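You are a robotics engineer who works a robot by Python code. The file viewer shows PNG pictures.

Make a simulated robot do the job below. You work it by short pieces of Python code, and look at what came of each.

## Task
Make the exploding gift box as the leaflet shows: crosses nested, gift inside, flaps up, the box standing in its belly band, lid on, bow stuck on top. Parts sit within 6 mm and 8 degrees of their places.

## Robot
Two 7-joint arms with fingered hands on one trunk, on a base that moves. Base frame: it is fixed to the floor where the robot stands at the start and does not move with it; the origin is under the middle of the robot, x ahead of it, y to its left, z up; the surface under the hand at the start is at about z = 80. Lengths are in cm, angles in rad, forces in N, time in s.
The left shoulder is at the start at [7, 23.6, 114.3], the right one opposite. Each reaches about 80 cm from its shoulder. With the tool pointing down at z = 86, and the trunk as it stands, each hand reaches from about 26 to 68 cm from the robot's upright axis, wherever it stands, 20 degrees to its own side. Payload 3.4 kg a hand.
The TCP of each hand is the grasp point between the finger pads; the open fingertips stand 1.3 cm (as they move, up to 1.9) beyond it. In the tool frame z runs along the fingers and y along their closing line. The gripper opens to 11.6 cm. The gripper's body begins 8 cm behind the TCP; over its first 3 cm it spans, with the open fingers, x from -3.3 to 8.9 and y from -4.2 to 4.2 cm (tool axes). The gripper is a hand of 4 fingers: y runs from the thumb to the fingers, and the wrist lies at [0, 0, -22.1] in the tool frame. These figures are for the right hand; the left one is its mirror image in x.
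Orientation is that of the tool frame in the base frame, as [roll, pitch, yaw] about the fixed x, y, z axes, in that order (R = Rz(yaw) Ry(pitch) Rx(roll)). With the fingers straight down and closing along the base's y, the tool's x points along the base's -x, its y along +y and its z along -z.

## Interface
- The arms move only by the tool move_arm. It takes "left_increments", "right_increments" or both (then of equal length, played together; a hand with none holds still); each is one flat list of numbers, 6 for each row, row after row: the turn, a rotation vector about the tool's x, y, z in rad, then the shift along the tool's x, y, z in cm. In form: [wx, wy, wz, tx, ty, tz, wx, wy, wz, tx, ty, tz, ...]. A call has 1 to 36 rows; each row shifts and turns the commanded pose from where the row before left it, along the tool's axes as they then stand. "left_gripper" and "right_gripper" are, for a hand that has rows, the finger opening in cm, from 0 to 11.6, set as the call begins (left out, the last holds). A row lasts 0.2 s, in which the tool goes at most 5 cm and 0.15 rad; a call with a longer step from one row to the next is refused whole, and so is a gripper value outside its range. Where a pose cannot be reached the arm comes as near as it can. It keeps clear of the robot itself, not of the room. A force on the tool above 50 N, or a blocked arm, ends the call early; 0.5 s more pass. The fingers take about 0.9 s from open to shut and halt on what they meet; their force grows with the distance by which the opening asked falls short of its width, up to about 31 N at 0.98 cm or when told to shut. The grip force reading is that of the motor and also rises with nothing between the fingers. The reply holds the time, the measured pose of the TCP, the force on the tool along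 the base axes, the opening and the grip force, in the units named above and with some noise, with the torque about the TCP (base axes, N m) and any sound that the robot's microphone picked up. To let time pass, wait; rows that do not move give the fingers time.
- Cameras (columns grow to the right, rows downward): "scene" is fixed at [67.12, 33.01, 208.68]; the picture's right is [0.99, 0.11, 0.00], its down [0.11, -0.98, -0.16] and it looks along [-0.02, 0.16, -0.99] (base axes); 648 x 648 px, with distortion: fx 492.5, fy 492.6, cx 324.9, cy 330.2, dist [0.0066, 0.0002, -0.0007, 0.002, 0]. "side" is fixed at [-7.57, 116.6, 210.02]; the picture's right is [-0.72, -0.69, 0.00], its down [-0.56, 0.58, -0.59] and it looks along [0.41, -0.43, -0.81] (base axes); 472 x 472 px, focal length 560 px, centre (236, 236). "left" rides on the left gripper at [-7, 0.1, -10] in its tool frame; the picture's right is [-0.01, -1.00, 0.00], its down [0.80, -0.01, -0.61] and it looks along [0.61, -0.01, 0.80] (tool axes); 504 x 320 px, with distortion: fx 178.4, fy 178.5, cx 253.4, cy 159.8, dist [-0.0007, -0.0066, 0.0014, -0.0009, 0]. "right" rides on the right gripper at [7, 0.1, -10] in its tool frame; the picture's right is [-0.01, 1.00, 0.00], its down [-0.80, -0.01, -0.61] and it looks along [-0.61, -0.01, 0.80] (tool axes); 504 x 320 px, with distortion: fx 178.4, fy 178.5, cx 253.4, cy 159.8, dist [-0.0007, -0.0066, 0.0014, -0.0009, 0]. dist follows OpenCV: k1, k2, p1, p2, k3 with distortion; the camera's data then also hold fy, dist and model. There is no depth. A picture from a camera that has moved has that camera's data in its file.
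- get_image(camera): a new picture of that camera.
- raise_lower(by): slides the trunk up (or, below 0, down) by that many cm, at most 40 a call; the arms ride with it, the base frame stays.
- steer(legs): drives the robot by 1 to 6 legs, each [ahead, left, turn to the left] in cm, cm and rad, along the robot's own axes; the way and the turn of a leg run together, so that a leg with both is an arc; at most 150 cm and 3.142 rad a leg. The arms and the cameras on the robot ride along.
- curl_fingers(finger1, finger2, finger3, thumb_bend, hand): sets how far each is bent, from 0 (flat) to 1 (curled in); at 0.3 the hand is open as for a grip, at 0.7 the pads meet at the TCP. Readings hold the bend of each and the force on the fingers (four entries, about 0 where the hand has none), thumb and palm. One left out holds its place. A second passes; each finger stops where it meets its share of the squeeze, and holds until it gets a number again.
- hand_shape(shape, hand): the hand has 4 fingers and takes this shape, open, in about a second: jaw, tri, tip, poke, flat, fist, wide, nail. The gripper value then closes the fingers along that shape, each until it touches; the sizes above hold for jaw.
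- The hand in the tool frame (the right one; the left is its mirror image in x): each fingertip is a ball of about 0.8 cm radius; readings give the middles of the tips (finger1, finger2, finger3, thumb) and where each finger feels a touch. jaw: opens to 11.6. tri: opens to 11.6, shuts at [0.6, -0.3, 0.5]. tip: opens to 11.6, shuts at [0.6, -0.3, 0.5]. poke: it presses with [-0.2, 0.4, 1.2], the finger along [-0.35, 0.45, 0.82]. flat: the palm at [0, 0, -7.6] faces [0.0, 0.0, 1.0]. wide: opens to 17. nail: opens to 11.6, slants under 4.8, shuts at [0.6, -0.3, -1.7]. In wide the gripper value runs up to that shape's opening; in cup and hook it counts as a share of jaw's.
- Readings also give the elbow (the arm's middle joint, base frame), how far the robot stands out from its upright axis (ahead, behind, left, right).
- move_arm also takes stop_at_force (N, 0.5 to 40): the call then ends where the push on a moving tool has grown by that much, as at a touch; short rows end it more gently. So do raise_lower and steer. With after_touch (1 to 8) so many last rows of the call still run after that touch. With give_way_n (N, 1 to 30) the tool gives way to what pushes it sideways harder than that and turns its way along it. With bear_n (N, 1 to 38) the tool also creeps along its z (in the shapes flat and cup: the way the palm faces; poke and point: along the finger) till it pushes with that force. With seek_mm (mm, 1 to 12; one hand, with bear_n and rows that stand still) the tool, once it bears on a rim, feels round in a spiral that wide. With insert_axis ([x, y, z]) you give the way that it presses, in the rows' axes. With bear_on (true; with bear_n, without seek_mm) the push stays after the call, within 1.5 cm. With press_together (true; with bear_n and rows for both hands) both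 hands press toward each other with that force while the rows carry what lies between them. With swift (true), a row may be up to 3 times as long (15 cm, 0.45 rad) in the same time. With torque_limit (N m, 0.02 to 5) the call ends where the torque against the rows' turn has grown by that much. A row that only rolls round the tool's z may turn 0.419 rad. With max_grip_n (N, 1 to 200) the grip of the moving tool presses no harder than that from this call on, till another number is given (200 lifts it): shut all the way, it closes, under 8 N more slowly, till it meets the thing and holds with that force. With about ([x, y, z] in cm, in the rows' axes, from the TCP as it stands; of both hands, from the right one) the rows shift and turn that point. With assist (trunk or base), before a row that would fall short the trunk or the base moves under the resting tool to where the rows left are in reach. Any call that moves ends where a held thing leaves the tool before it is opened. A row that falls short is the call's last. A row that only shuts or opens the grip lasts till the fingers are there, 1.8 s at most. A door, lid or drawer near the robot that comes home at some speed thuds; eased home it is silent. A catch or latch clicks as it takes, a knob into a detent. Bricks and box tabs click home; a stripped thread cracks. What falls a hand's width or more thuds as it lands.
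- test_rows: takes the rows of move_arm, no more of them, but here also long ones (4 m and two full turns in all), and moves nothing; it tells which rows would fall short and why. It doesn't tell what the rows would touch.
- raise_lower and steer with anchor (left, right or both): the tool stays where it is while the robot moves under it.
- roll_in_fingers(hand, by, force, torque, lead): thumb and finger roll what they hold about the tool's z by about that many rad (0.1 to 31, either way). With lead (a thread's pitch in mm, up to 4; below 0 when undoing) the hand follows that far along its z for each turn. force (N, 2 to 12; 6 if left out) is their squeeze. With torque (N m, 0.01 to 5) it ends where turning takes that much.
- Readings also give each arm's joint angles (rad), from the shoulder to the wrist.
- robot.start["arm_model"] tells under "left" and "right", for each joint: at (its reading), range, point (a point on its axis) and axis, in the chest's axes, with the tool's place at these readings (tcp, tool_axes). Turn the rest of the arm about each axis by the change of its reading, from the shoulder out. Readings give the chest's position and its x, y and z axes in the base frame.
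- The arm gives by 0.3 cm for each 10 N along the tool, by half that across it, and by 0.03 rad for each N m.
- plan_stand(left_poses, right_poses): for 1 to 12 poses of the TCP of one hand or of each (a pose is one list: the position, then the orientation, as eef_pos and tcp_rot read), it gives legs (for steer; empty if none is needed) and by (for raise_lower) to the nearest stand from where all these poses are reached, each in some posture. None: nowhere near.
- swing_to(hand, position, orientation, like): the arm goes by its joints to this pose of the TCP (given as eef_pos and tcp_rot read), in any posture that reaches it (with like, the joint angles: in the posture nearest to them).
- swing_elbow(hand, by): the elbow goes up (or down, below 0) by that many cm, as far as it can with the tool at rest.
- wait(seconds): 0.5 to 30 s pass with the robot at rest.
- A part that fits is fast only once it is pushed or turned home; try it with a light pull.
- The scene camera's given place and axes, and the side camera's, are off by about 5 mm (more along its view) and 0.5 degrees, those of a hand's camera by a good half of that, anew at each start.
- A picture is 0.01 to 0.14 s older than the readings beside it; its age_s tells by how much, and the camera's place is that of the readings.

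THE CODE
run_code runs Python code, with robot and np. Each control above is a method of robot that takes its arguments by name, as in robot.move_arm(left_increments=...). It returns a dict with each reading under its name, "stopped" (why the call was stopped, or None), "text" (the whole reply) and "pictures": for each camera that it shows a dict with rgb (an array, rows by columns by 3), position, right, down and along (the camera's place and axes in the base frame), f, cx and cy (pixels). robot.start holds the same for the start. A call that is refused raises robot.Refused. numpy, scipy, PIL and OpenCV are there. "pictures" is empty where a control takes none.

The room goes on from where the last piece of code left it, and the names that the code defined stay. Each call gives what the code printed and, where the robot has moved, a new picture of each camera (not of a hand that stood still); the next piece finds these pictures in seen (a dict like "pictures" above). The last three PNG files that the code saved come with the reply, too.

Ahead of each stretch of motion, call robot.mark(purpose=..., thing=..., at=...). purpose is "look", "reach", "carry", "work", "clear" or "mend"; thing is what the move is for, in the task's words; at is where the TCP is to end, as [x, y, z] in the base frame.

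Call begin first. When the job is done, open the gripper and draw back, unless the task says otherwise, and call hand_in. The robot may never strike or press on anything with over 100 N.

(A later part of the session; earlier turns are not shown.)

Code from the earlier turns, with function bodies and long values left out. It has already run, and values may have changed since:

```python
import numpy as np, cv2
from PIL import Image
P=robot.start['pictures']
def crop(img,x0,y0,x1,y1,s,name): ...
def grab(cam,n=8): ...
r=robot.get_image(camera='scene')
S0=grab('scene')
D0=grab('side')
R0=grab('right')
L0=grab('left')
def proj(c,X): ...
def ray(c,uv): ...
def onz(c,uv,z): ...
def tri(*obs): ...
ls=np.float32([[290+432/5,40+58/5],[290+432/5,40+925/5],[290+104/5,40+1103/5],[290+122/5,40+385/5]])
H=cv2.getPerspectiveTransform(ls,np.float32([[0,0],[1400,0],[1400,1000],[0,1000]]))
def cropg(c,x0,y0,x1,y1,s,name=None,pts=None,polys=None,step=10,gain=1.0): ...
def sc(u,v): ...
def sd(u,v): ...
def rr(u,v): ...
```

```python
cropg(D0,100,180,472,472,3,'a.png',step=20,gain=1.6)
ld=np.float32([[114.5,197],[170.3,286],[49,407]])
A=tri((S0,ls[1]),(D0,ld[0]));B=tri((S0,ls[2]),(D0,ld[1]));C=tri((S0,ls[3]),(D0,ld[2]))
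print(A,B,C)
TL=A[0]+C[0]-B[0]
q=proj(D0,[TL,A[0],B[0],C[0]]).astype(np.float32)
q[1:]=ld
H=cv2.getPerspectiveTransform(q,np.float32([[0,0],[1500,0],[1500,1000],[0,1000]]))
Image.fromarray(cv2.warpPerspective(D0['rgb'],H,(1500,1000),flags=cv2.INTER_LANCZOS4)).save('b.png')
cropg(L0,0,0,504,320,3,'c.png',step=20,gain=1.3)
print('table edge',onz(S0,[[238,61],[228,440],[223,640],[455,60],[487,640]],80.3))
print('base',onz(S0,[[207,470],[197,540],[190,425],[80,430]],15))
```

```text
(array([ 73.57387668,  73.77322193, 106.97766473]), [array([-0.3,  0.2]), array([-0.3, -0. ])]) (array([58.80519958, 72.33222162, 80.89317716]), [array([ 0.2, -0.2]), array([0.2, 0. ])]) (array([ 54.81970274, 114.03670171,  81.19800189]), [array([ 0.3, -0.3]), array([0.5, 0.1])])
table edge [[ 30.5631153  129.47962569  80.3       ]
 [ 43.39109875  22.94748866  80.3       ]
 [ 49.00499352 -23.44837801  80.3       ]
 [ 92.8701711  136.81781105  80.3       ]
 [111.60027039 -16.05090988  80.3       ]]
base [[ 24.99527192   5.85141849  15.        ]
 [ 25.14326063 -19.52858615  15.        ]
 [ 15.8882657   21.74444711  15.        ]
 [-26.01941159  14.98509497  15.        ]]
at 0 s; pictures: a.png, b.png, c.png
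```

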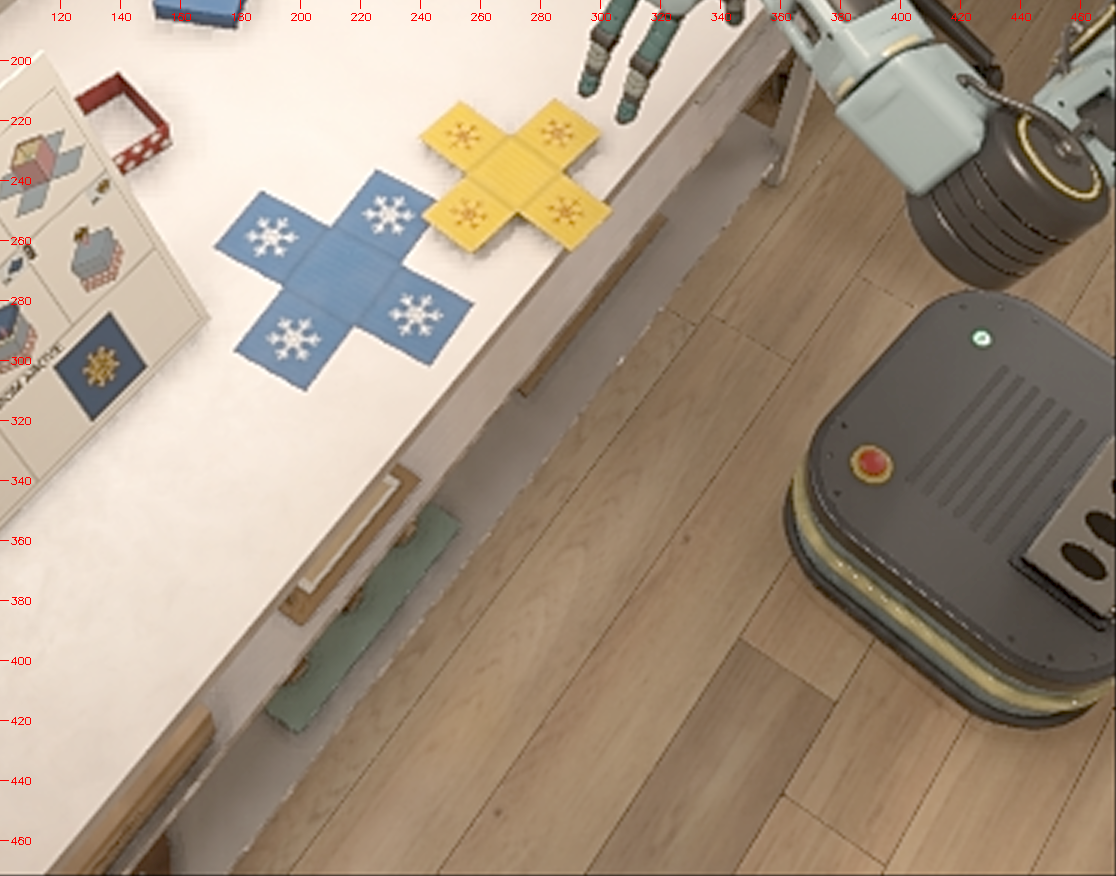

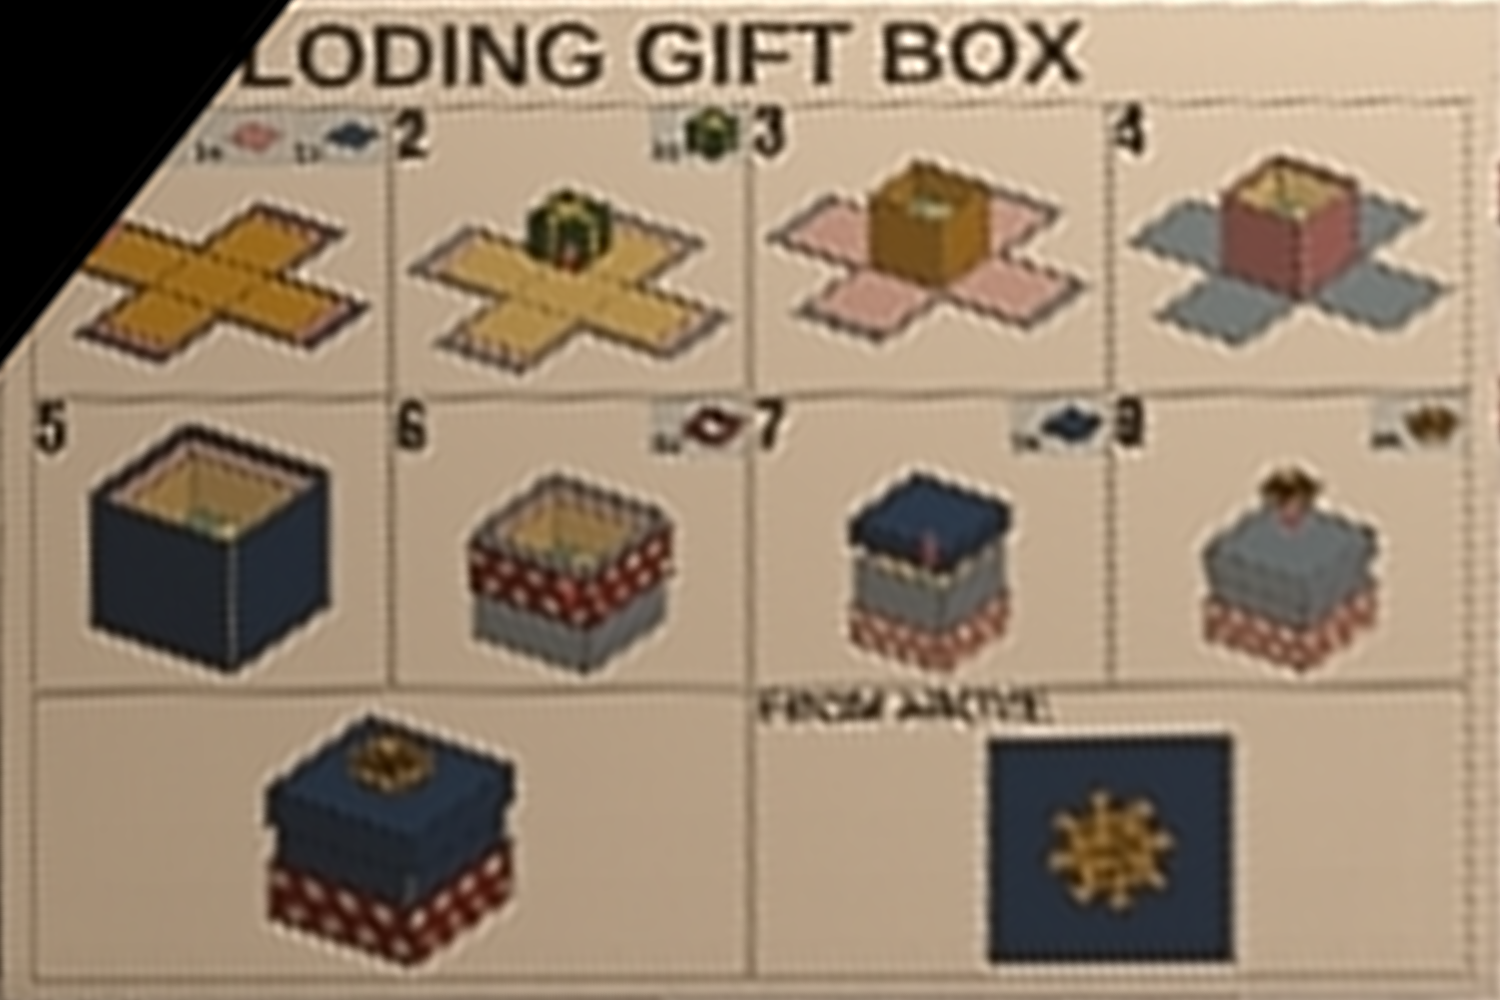

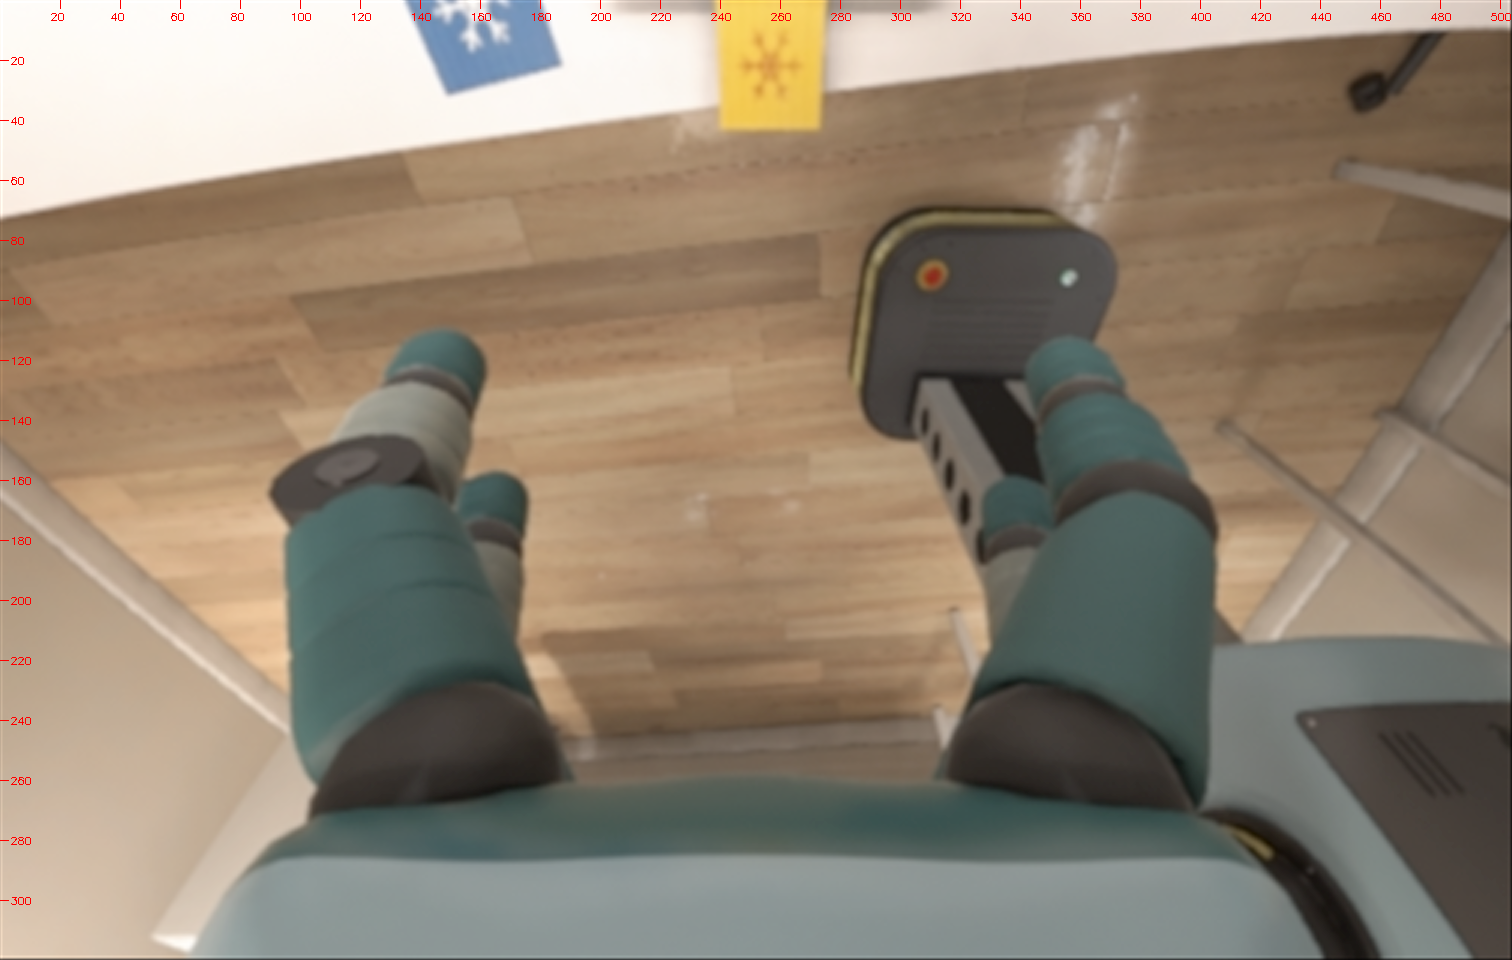

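```python
from scipy.optimize import least_squares
from scipy.ndimage import map_coordinates
from scipy.spatial.transform import Rotation as Rot
def Rz(a): return Rot.from_euler('z',a).as_matrix()
def samp(img,pts):
    return np.stack([map_coordinates(img[...,k],[pts[...,1],pts[...,0]],order=1,mode='nearest') for k in range(3)],-1)
def edge_obs(c,A,B,w=None,rng=2.5,trim=0.12,sign=0,minc=12):
    img=c.get('f32',None)
    if img is None: img=c['f32']=c['rgb'].astype(np.float32)
    a,b=proj(c,[A,B]); Lp=np.linalg.norm(b-a)
    if Lp<3: return []
    n=int(min(max(Lp*0.7,4),30)); ts=np.linspace(trim,1-trim,n)
    P=proj(c,np.array(A)+ts[:,None]*(np.array(B)-np.array(A)))
    t=(b-a)/Lp; nn=np.array([-t[1],t[0]])
    s=np.arange(-rng-1.5,rng+1.51,0.125); out=[]
    for p,tt in zip(P,ts):
        if not(3<p[0]<img.shape[1]-4 and 3<p[1]<img.shape[0]-4): continue
        pr=samp(img,p+s[:,None]*nn)
        if w is None: g=np.linalg.norm(pr[8:]-pr[:-8],axis=1)
        else:
            g=(pr[8:]-pr[:-8])@np.array(w,float); g=np.abs(g) if sign==0 else g*sign
        sm=(s[8:]+s[:-8])/2
        k=np.argmax(np.where(np.abs(sm)<=rng,g,-1e9))
        if g[k]<minc: continue
        lo=k
        while lo>0 and g[lo-1]>0.4*g[k] and g[lo-1]<=g[lo]+1e-3+0.05*g[k]: lo-=1
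        hi=k
        while hi<len(g)-1 and g[hi+1]>0.4*g[k] and g[hi+1]<=g[hi]+1e-3+0.05*g[k]: hi+=1
        ww=g[lo:hi+1]-0.4*g[k]; off=(ww*sm[lo:hi+1]).sum()/ww.sum()
        out.append((tt,p+off*nn,nn))
    return out
def fit(model,p0,free,views,iters=4,rngs=(3,2,1.5,1.2),fs=0.3,prior=None):
    # model(p)->list of (A,B); views: list of (cam, edge idx list or None, w)
    p=np.array(p0,float); free=list(free)
    for it in range(iters):
        E=model(p); obs=[]
        for c,idx,w in views:
            for i in (range(len(E)) if idx is None else idx):
                o=edge_obs(c,E[i][0],E[i][1],w,rng=rngs[min(it,len(rngs)-1)])
                if o: obs.append((c,i,np.array([x[0] for x in o]),np.array([x[1] for x in o]),o[0][2]))
        def res(q):
            pp=p.copy(); pp[free]=q; E=model(pp); r=[]
            for c,i,ts,pt,nn in obs:
                A,B=np.array(E[i][0]),np.array(E[i][1])
                r.append((proj(c,A+ts[:,None]*(B-A))-pt)@nn)
            if prior is not None: r.append(np.array(prior(pp)))
            return np.concatenate(r)
        s=least_squares(res,p[free],loss='soft_l1',f_scale=fs); p[free]=s.x
    r=res(s.x)
    return p,(len(r),round(float(np.median(np.abs(r))),3))
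def cross_pts(p):
    x,y,z,yaw,a,T=p[:6]   # a half flap width, T tip radius
    pts=[]
    for k in range(4):
        R=Rz(yaw+k*np.pi/2)
        pts+= [R@[a,-a,0],R@[T,-a,0],R@[T,a,0]]
    return np.array(pts)+[x,y,z]
def cross_model(p):
    q=cross_pts(p); return [(q[i],q[(i+1)%12]) for i in range(12)]
wB=(1,0,-1); wY=(0.5,0.5,-1); wP=(1,-1,0)
def show(c,model,p,name,s=6,pad=8,gain=1):
    E=model(p); pl=[proj(c,[a,b]) for a,b in E]; al=np.concatenate(pl)
    x0,y0=np.floor(al.min(0)).astype(int)-pad; x1,y1=np.ceil(al.max(0)).astype(int)+pad
    return cropg(c,int(x0),int(y0),int(x1),int(y1),s,name,polys=pl,gain=gain)
for nm,p0,w in [('blue',[53.5,61,80.7,0.2,3.8,11.5],wB),('yellow',[49.3,42.2,81.8,0.02,3.1,9.6],wY),('pink',[92.7,4.7,82,0.03,3.45,10.7],wP)]:
    p,e=fit(cross_model,p0,range(6),[(S0,None,w),(D0,None,w)]); print(nm,'S+D',np.round(p,3),e)
    globals()['p_'+nm]=p
    for cn,c in [('S',S0),('D',D0),('R',R0)]:
        if cn=='R' and nm=='blue': continue
        q,e=fit(cross_model,p,[0,1,3,4,5],[(c,None,w)],rngs=(4,3,2,1.2)); print('   ',cn,np.round(q,3),e)
show(S0,cross_model,p_blue,'a.png',s=9);show(D0,cross_model,p_yellow,'b.png',s=12);show(R0,cross_model,p_pink,'c.png',s=12)
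```

```text
blue S+D [53.533 60.904 80.775  0.203  3.816 11.706] (446, 0.352)
    S [53.414 60.835 80.775  0.205  3.837 11.716] (235, 0.083)
    D [53.683 61.    80.775  0.2    3.797 11.683] (214, 0.042)
yellow S+D [4.9267e+01 4.2147e+01 8.1887e+01 1.2000e-02 3.0730e+00 9.5510e+00] (365, 0.294)
    S [4.9205e+01 4.2096e+01 8.1887e+01 1.3000e-02 3.0750e+00 9.5530e+00] (200, 0.045)
    D [4.9452e+01 4.2283e+01 8.1887e+01 1.0000e-02 3.0550e+00 9.5190e+00] (165, 0.05)
    R [4.8688e+01 4.1795e+01 8.1887e+01 1.3000e-02 3.0580e+00 9.4800e+00] (203, 0.057)
pink S+D [9.2563e+01 4.8030e+00 8.2116e+01 2.2000e-02 3.4880e+00 1.0676e+01] (386, 0.095)
    S [9.2549e+01 4.7910e+00 8.2116e+01 2.3000e-02 3.4870e+00 1.0675e+01] (247, 0.046)
    D [9.2664e+01 4.8880e+00 8.2116e+01 1.9000e-02 3.4990e+00 1.0678e+01] (141, 0.059)
    R [9.1321e+01 4.7490e+00 8.2116e+01 2.4000e-02 3.4400e+00 1.0494e+01] (71, 0.055)
at 0 s; pictures: a.png, b.png, c.png
```

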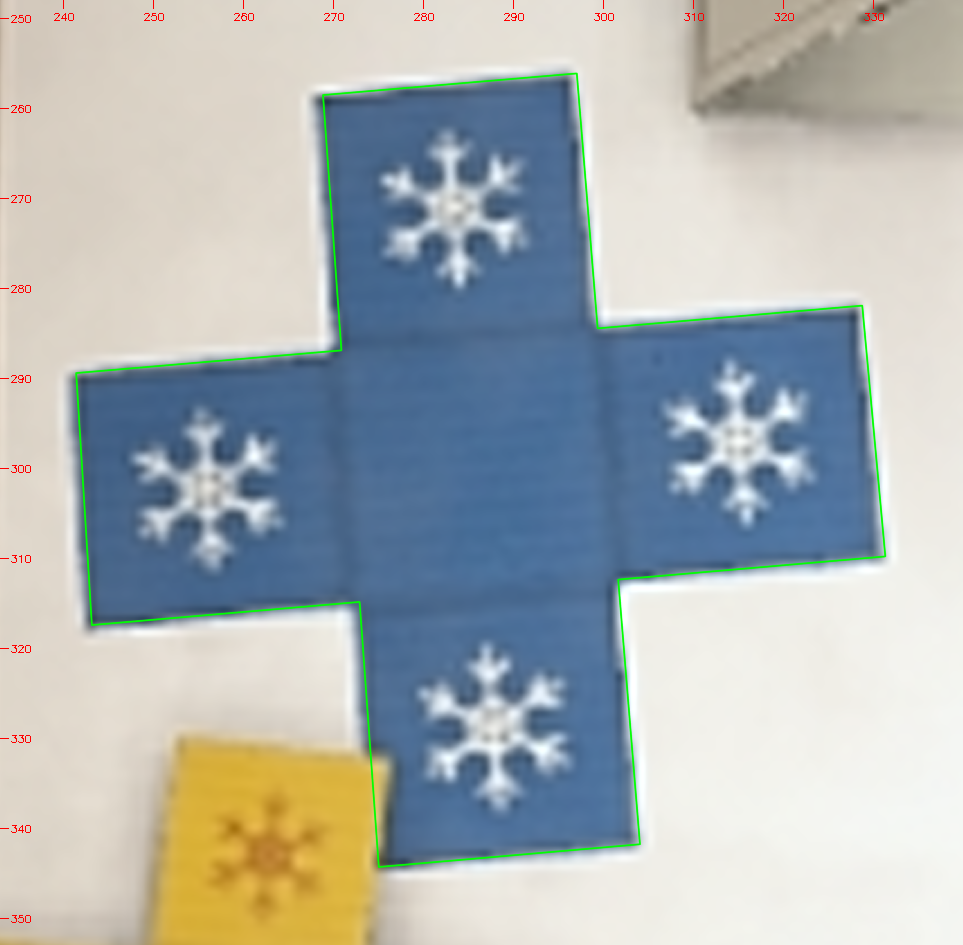

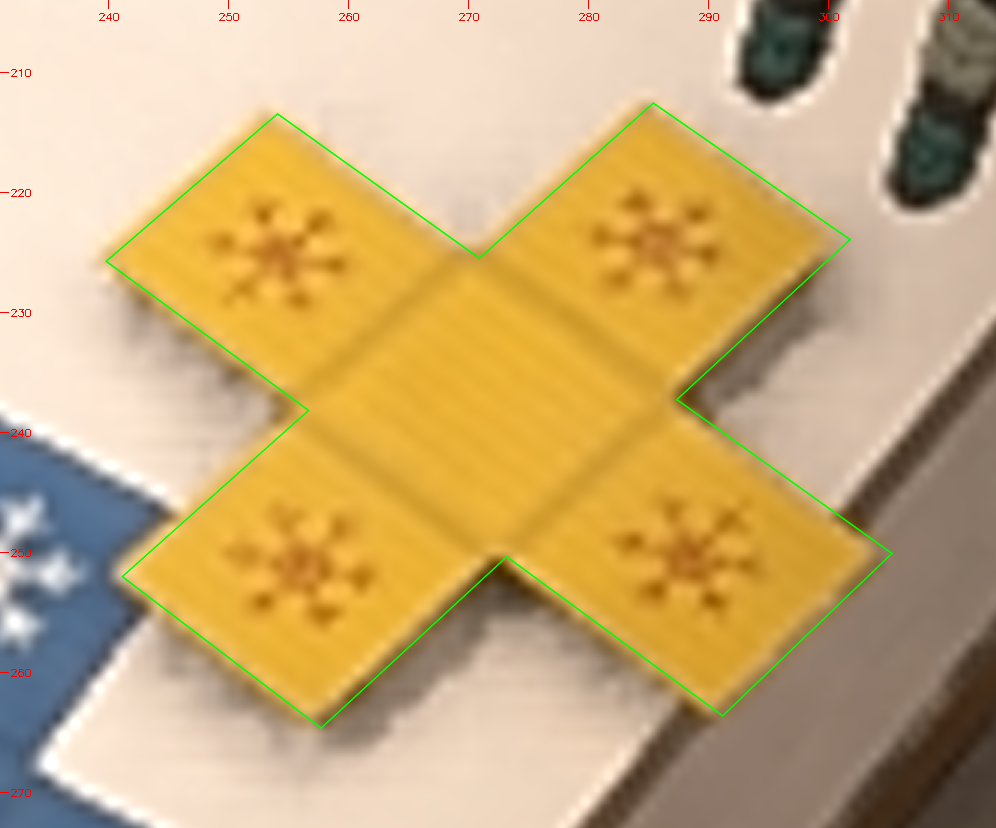

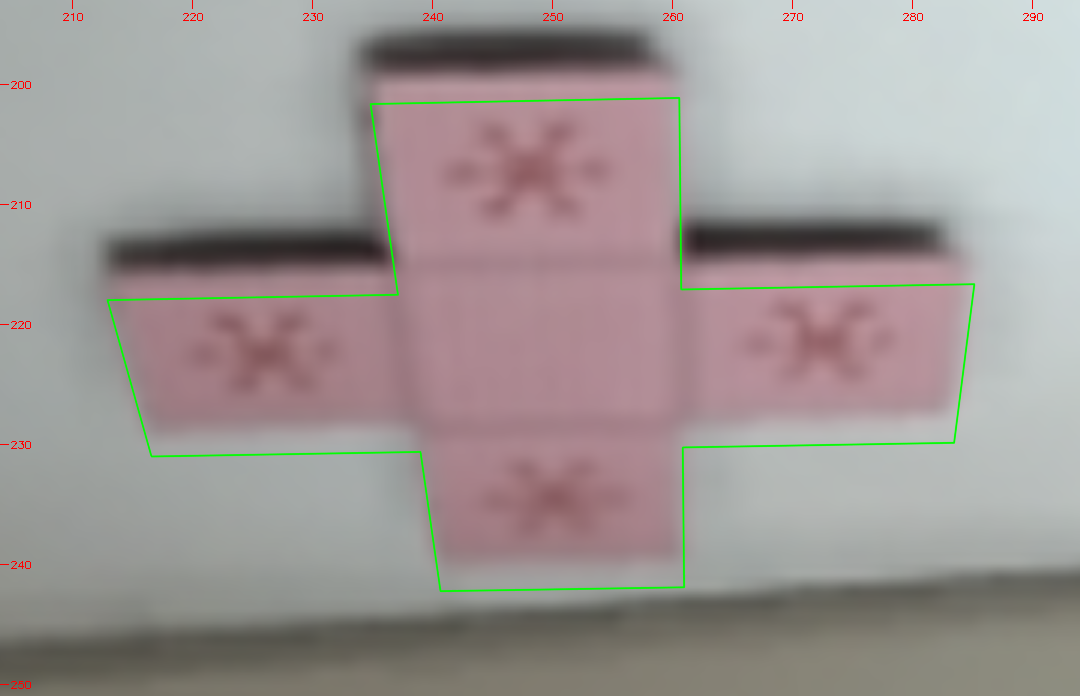

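```python
np.set_printoptions(suppress=True,precision=3,linewidth=160)
def sq(x,y,z,yaw,a):
    return np.array([Rz(yaw+k*np.pi/2)@[a,-a,0] for k in range(4)])+[x,y,z]
def box_model(p):
    x,y,z,yaw,a,h=p[:6]  # z top
    t=sq(x,y,z,yaw,a); b=sq(x,y,z-h,yaw,a)
    return [(t[i],t[(i+1)%4]) for i in range(4)]+[(b[i],b[(i+1)%4]) for i in range(4)]+[(t[i],b[i]) for i in range(4)]
def sil(c,p):
    x,y,z,yaw,a,h=p[:6]; vis=[]
    for k in range(4):
        n=Rz(yaw+k*np.pi/2)@[1,0,0]; vis.append((c['position']-(np.array([x,y,z])+a*n))@n>0)
    idx=[4+k if vis[k] else k for k in range(4)]
    idx+=[8+k for k in range(4) if vis[k]!=vis[k-1]]
    return idx,vis
wG=(1,1,1)
p0=[87.8,46.3,83.2,0.585,4.2,2.4]
p_lid,e=fit(box_model,p0,range(6),[(S0,sil(S0,p0)[0],wG),(D0,sil(D0,p0)[0],wG)]);print('lid',p_lid,e)
for c in (S0,D0): print(fit(box_model,p_lid,[0,1,3,4,5],[(c,sil(c,p0)[0],wG)]))
g=tri((S0,(393.3,429.5)),(D0,(212.3,147.8)));print(g)
p0=[*g[0],0.14,2.25,4.5]
p_gift,e=fit(box_model,p0,range(6),[(S0,sil(S0,p0)[0],wG),(D0,sil(D0,p0)[0],wG)]);print('gift',p_gift,e)
print(tri((S0,(402,310)),(D0,(139.3,203.5))),tri((S0,(370,303)),(D0,(156,221))))
print(tri((S0,(400.5,312.3)),(D0,(141,211))),tri((S0,(369.6,305.7)),(D0,(157.5,228))))
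print(onz(S0,[[377.3,272.8],[408.5,279.5],[402,310],[370,303]],83.8))
print('bow',tri((S0,(262,506)),(R0,(263.7,95.5))))
for a,b in [((176,749),(423,402)),((206,814),(315,466)),((141,848),(247,362)),((112,777),(360,285))]:
    print(tri((S0,sc(*a)),(R0,rr(*b))))
show(D0,box_model,p_lid,'a.png',s=16);cropg(R0,235,62,295,125,14,'b.png');cropg(R0,440,170,504,220,16,'c.png')
```

```text
lid [87.801 46.34  83.196  0.574  4.289  2.195] (167, 0.183)
(array([87.757, 46.304, 83.196,  0.575,  4.289,  2.231]), (92, 0.074))
(array([87.982, 46.414, 83.196,  0.573,  4.248,  2.31 ]), (74, 0.129))
(array([84.446, 30.581, 84.791]), [array([ 0.3, -0.3]), array([0.3, 0.1])])
gift [84.4   30.528 84.807  0.151  2.192  3.755] (90, 0.253)
(array([83.974, 60.893, 84.447]), [array([ 0.5, -0.4]), array([0.5, 0.1])]) (array([75.641, 61.805, 84.446]), [array([ 0.5, -0.4]), array([0.6, 0.1])])
(array([84.032, 60.938, 80.994]), [array([ 0.2, -0.2]), array([0.2, 0. ])]) (array([75.763, 61.779, 81.043]), [array([ 0.2, -0.2]), array([0.2, 0. ])])
[[76.64  70.092 83.8  ]
 [84.901 69.22  83.8  ]
 [83.95  60.935 83.8  ]
 [75.555 61.832 83.8  ]]
bow (array([54.147,  8.15 , 80.593]), [array([-0.2, -0.5]), array([-0.5,  0.3])])
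(array([55.14 , 12.251, 80.331]), [array([-0.2, -0.5]), array([-0.6,  0.4])])
(array([58.346,  7.275, 80.061]), [array([-0. , -0.2]), array([-0.2,  0.1])])
(array([53.308,  4.05 , 80.029]), [array([-0.1, -0.5]), array([-0.6,  0.3])])
(array([50.131,  9.206, 79.756]), [array([-0. , -0.1]), array([-0.,  0.])])
at 0 s; pictures: a.png, b.png, c.png
```

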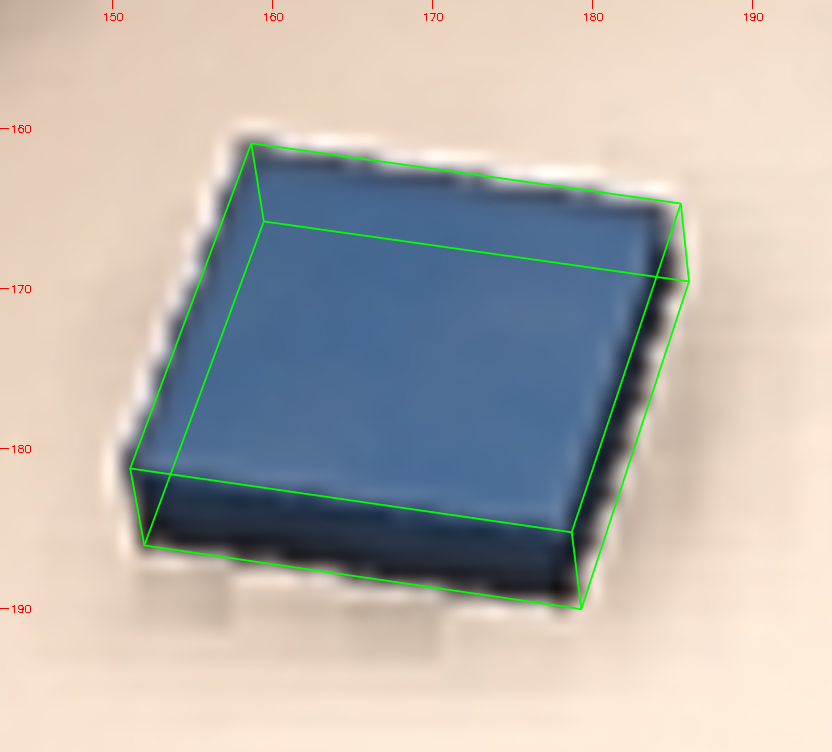

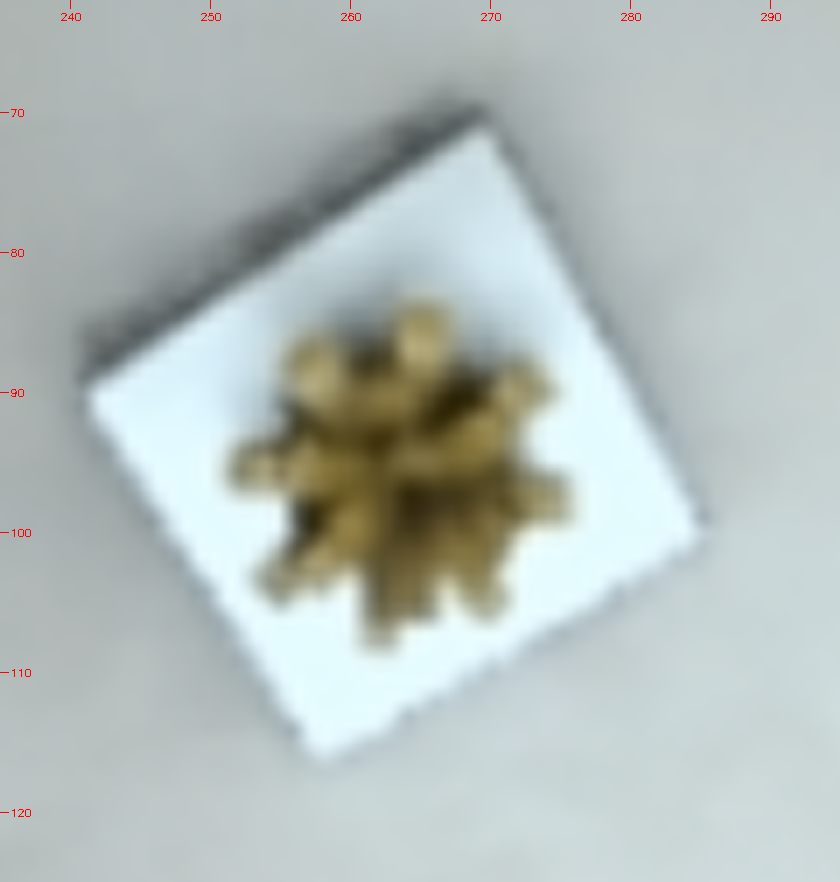

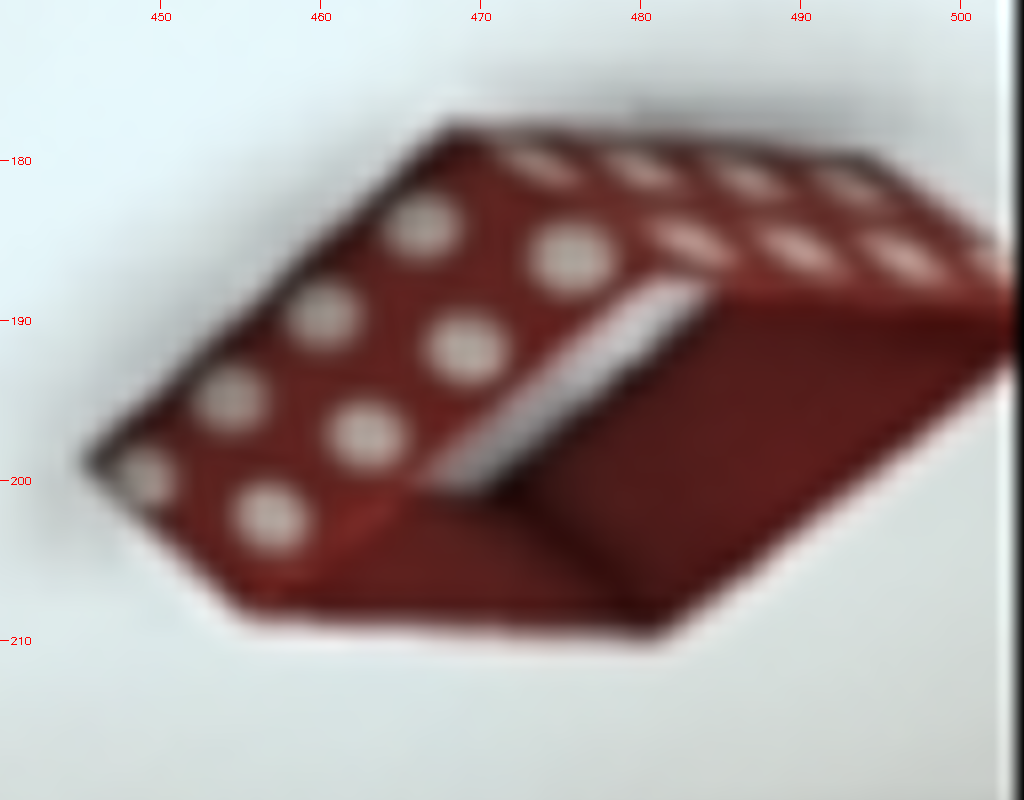

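```python
def tab(X):
    X=np.atleast_2d(X); n=np.array([0.9928,0.1200]); return (X[:,:2]-[46.2,0])@n
for z in (0,10,15,20,25,30):
    X=onz(D0,[[357,241],[308,299],[260,362],[179,468]],z); print(z,tab(X),X[0])
print('apron', [ (z,tab(onz(D0,[[300,272]],z))) for z in (60,65,70)])
# base top
print(tri((S0,(173.5,453.5)),(D0,(390.5,334.3))),tri((S0,(162.5,523)),(D0,(427,292.5))))
for z in (0,10,20): print(z,onz(D0,[[362,350],[380,380],[430,421],[372,320]],z).round(1).tolist())
cropg(D0,300,150,420,300,7,'a.png',gain=1.8)
cropg(S0,0,330,260,648,4,'b.png',gain=1.6,step=20)
import inspect
print([m for m in dir(robot) if not m.startswith('_')])
```

```text
0 [5.972 7.648 7.552 7.486] [ 55.967 -31.042   0.   ]
10 [3.812 5.409 5.317 5.254] [ 52.942 -24.012  10.   ]
15 [2.732 4.289 4.2   4.138] [ 51.429 -20.497  15.   ]
20 [1.652 3.169 3.082 3.022] [ 49.917 -16.982  20.   ]
25 [0.572 2.049 1.964 1.906] [ 48.404 -13.467  25.   ]
30 [-0.508  0.929  0.847  0.79 ] [46.891 -9.952 30.   ]
apron [(60, array([1.497])), (65, array([0.134])), (70, array([-1.228]))]
(array([14.504, 11.832, 25.232]), [array([ 0.8, -0.6]), array([ 0.9, -0.1])]) (array([ 14.488, -12.355,  25.172]), [array([ 0.7, -0.5]), array([ 0.7, -0.1])])
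0 [[22.1, 11.6, 0.0], [9.5, 17.0, 0.0], [-13.3, 17.4, 0.0], [27.1, -2.3, 0.0]]
10 [[20.7, 16.6, 10.0], [8.7, 21.8, 10.0], [-13.0, 22.1, 10.0], [25.5, 3.3, 10.0]]
20 [[19.3, 21.6, 20.0], [7.9, 26.5, 20.0], [-12.7, 26.9, 20.0], [23.8, 9.0, 20.0]]
['Refused', 'start']
at 0 s; pictures: a.png, b.png
```

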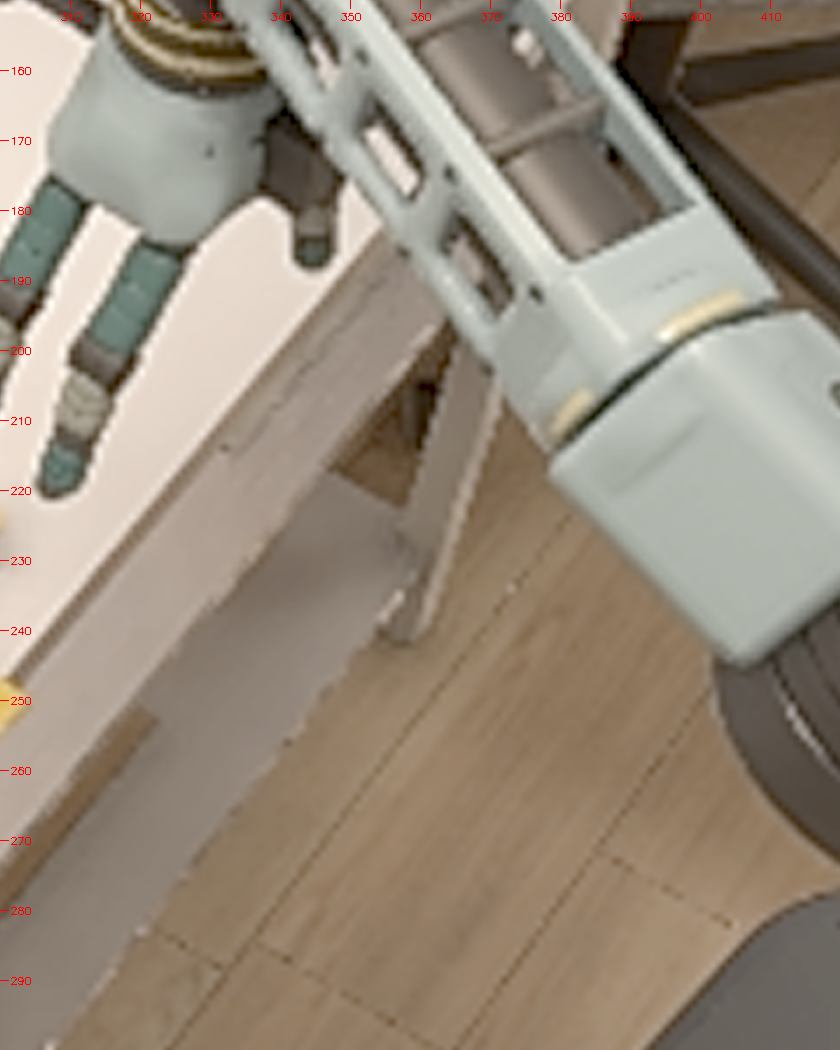

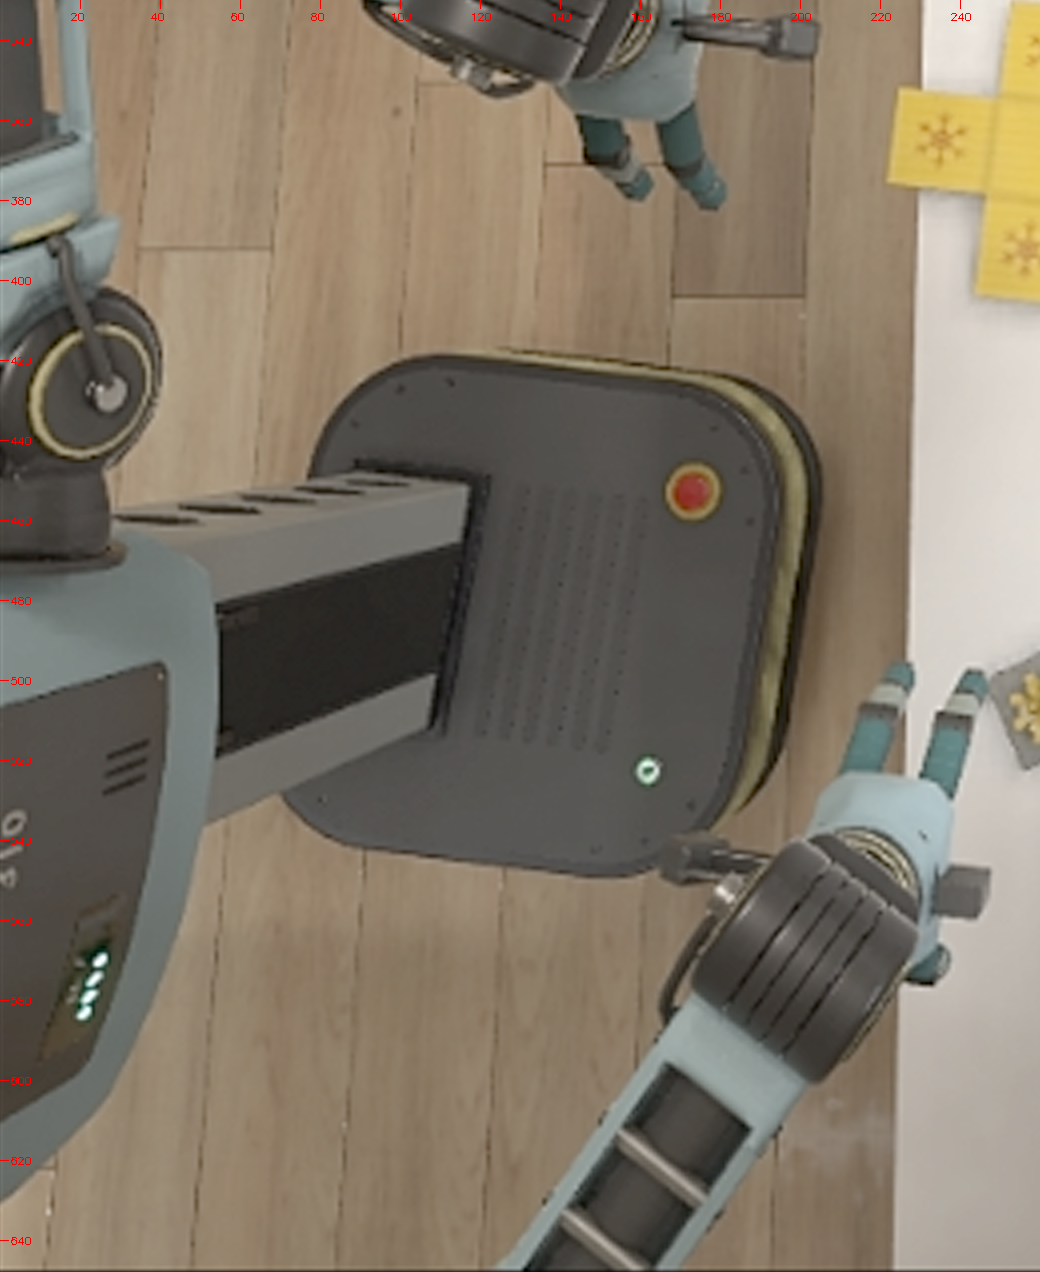

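```python
AM=robot.start['arm_model']
def fk(hand,q,chest_p=np.zeros(3),chest_R=np.eye(3)):
    m=AM[hand]; R=np.eye(3); t=np.zeros(3); pts=[]
    for i in range(7):
        ax=np.array(m['axis'][i]); ax=ax/np.linalg.norm(ax); p=np.array(m['point'][i])
        pts.append(chest_R@(R@p+t)+chest_p)
        Ri=Rot.from_rotvec(ax*(q[i]-m['at'][i])).as_matrix()
        t=R@(p-Ri@p)+t; R=R@Ri
    Rt=Rot.from_matrix(np.array(m['tool_axes']).T).as_matrix()
    return chest_R@(R@np.array(m['tcp'])+t)+chest_p, chest_R@R@Rt, np.array(pts)
def ik(hand,pos,R,q0,cp,cR,wq=0.05):
    rg=np.array(AM[hand]['range']); q0=np.clip(q0,rg[:,0]+0.03,rg[:,1]-0.03)
    def res(q):
        p,Rr,_=fk(hand,q,cp,cR)
        return np.concatenate([p-pos,30*Rot.from_matrix(Rr@R.T).as_rotvec(),wq*(q-q0)])
    s=least_squares(res,q0,bounds=(rg[:,0]+0.02,rg[:,1]-0.02))
    return s.x,np.linalg.norm(s.fun[:6])
def E2R(e): return Rot.from_euler('xyz',e).as_matrix()
def R2E(R): return Rot.from_matrix(R).as_euler('xyz')
def tool(hand,yaw,tilt=0.0,side=0.0):
    """fingers down, camera on the near side looking toward heading yaw; tilt>0: fingers point toward the heading"""
    R0_=np.diag([-1.,1,-1]) if hand=='right' else np.diag([1.,-1,-1])
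    return Rz(yaw)@Rot.from_euler('x',side).as_matrix()@Rot.from_euler('y',-tilt).as_matrix()@R0_
NT=np.array([0.9928,0.12,0]); LT=np.array([-0.12,0.9928,0])
def TX(d,l,z=0): return np.array([46.2,0,z])+d*NT+l*LT
ST=dict(robot.start)
def pose(hand,r=None):
    r=r or ST; return np.array(r[hand+'_eef_pos']),E2R(r[hand+'_tcp_rot'])
for h in ('left','right'):
    p,R,pts=fk(h,ST[h+'_joint angles'],np.array(ST['chest position']),np.array(ST['chest axes']).T); print(p,pose(h)[0],R2E(R))
    m=np.array(AM[h]['point']); print(np.linalg.norm(m[3]-m[1]),np.linalg.norm(m[5]-m[3]))
cp=TX(-24.5,28,114.3); cR=Rz(0.12); print(cp)
def tryik(hand,pos,R,n=6):
    rng=np.random.default_rng(0); best=[]
    rg=np.array(AM[hand]['range'])
    for k in range(n):
        q0=np.array(ST[hand+'_joint angles']) if k==0 else rng.uniform(rg[:,0],rg[:,1])*0.6
        q,e=ik(hand,np.array(pos,float),R,q0,cp,cR,0.02); best.append((round(e,2),k,q))
    best.sort(key=lambda b:(round(b[0],1),b[1])); return best[0]
for t in (0,0.1,0.2,0.3,0.4):
    print(t,'band',tryik('left',[80.2,65.5,82.5],tool('left',-0.105,t),2)[::2],'gift',tryik('right',[84.4,30.5,82.5],tool('right',0.15,t),2)[0],'pink',tryik('right',[85,4.6,82.2],tool('right',0.02,t),2)[0],'lid',tryik('left',[87.8,46.3,82],tool('left',0.574,t),2)[0])
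```

```text
[ 35.138  42.788 111.391] [ 35.4   42.96 111.32] [3.139 0.001 3.141]
27.492991834283877 30.49110362056447
[ 50.276   6.508 103.821] [ 50.56   6.59 103.69] [ 3.141  0.    -3.141]
27.498583599887468 30.481806048854782
[ 18.516  24.858 114.3  ]
0 band (np.float64(2.37), array([ 1.477,  0.231, -2.36 ,  0.199, -0.785,  1.294,  1.254])) gift 4.77 pink 0.0 lid 6.71
0.1 band (np.float64(0.76), array([ 1.474,  0.243, -2.397,  0.199, -0.708,  1.223,  1.227])) gift 3.13 pink 0.0 lid 5.32
0.2 band (np.float64(0.0), array([ 1.636,  0.363, -2.546,  0.569, -0.62 ,  0.983,  1.3  ])) gift 1.52 pink 0.0 lid 3.98
0.3 band (np.float64(0.0), array([ 1.732,  0.469, -2.546,  0.825, -0.703,  0.785,  1.375])) gift 0.0 pink 0.0 lid 2.72
0.4 band (np.float64(0.0), array([ 1.784,  0.551, -2.546,  0.993, -0.79 ,  0.62 ,  1.437])) gift 0.0 pink 0.0 lid 1.55
at 0 s; pictures: none, as the robot has not moved
```

```python
LOG=[]
def upd(r):
    global ST
    for k,v in r.items():
        if k!='pictures': ST[k]=v
    LOG.append(r); return r
def brief(r,hands=('left','right')):
    print('t',r.get('clock'),'stopped',r.get('stopped'))
    for h in hands:
        if h+'_eef_pos' in r: print(h,r[h+'_eef_pos'],r[h+'_tcp_rot'],'F',r[h+'_force'],'w',r[h+'_grip_width'],'gf',r[h+'_gripper_force'],'q',r[h+'_joint angles'])
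def base_now():
    A=np.array(ST['chest axes']); return np.array(ST['chest position'][:2]),np.arctan2(A[0][1],A[0][0])
def leg_to(xy,hd):
    p,h=base_now(); d=Rz(-h)[:2,:2]@(np.array(xy[:2])-p); th=hd-h
    if abs(th)>1e-4:
        V=np.array([[np.sin(th),-(1-np.cos(th))],[1-np.cos(th),np.sin(th)]])/th; d=np.linalg.solve(V,d)
    return [float(d[0]),float(d[1]),float(th)]
lg=leg_to(TX(-24.9,33),0.12); print(lg)
robot.mark(purpose='reach',thing='belly band',at=[80.2,65.5,82.5])
r=upd(robot.steer(legs=[lg])); print(r['text'])
```

```text
[18.998839894503508, 28.434029419818405, 0.12]
clock: 2.7
left_eef_pos: [46.88, 77.03, 111.13]
left_tcp_rot: [-3.137, -0.002, -3.019]
left_force: [0.2, 0.7, 0.0]
left_torque: [0.0, 0.02, -0.01]
left_grip_width: 11.61
left_gripper_force: 0.0
left_shape: jaw
left_bend: [0.3, 0.3, 0.3, 0.3]
left_finger forces: [0.1, 0.1, 0.0, 0.1, 0.1, 0.0]
left_fingertips: [[-1.9, 6.61, 0.54], [1.95, 6.56, 0.39], [1.94, -6.58, 0.48], [-1.87, -6.65, 0.53]]
left_joint angles: [0.318, 2.0, 0.021, 1.862, -1.066, 1.773, -1.292]
left_elbow: [17.07, 79.0, 126.19]
right_eef_pos: [66.39, 42.91, 103.61]
right_tcp_rot: [-3.139, -0.002, -3.021]
right_force: [0.0, -0.1, -0.1]
right_torque: [-0.04, -0.02, -0.02]
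right_grip_width: 11.6
right_gripper_force: 0.0
right_shape: jaw
right_bend: [0.3, 0.3, 0.3, 0.3]
right_finger forces: [0.0, 0.0, 0.0, 0.0, 0.0, 0.0]
right_fingertips: [[1.89, 6.59, 0.53], [-1.88, 6.59, 0.53], [-1.87, -6.59, 0.38], [1.89, -6.58, 0.41]]
right_joint angles: [1.712, -0.106, -1.356, 0.944, -1.573, 1.813, 2.637]
right_elbow: [52.44, 16.11, 118.35]
trunk travel left (down, up): [-65.0, 29.0]
robot x, y, heading: [16.93, 30.14, 0.124]
stands out: [55.5, 26.3, 55.8, 29.1]
chest position: [17.27, 30.36, 114.36]
chest axes: [[0.9925, 0.1219, -0.0029], [-0.1219, 0.9925, -0.0028], [0.0025, 0.0032, 1.0]]
at 3 s; pictures: scene, right, left, side
```

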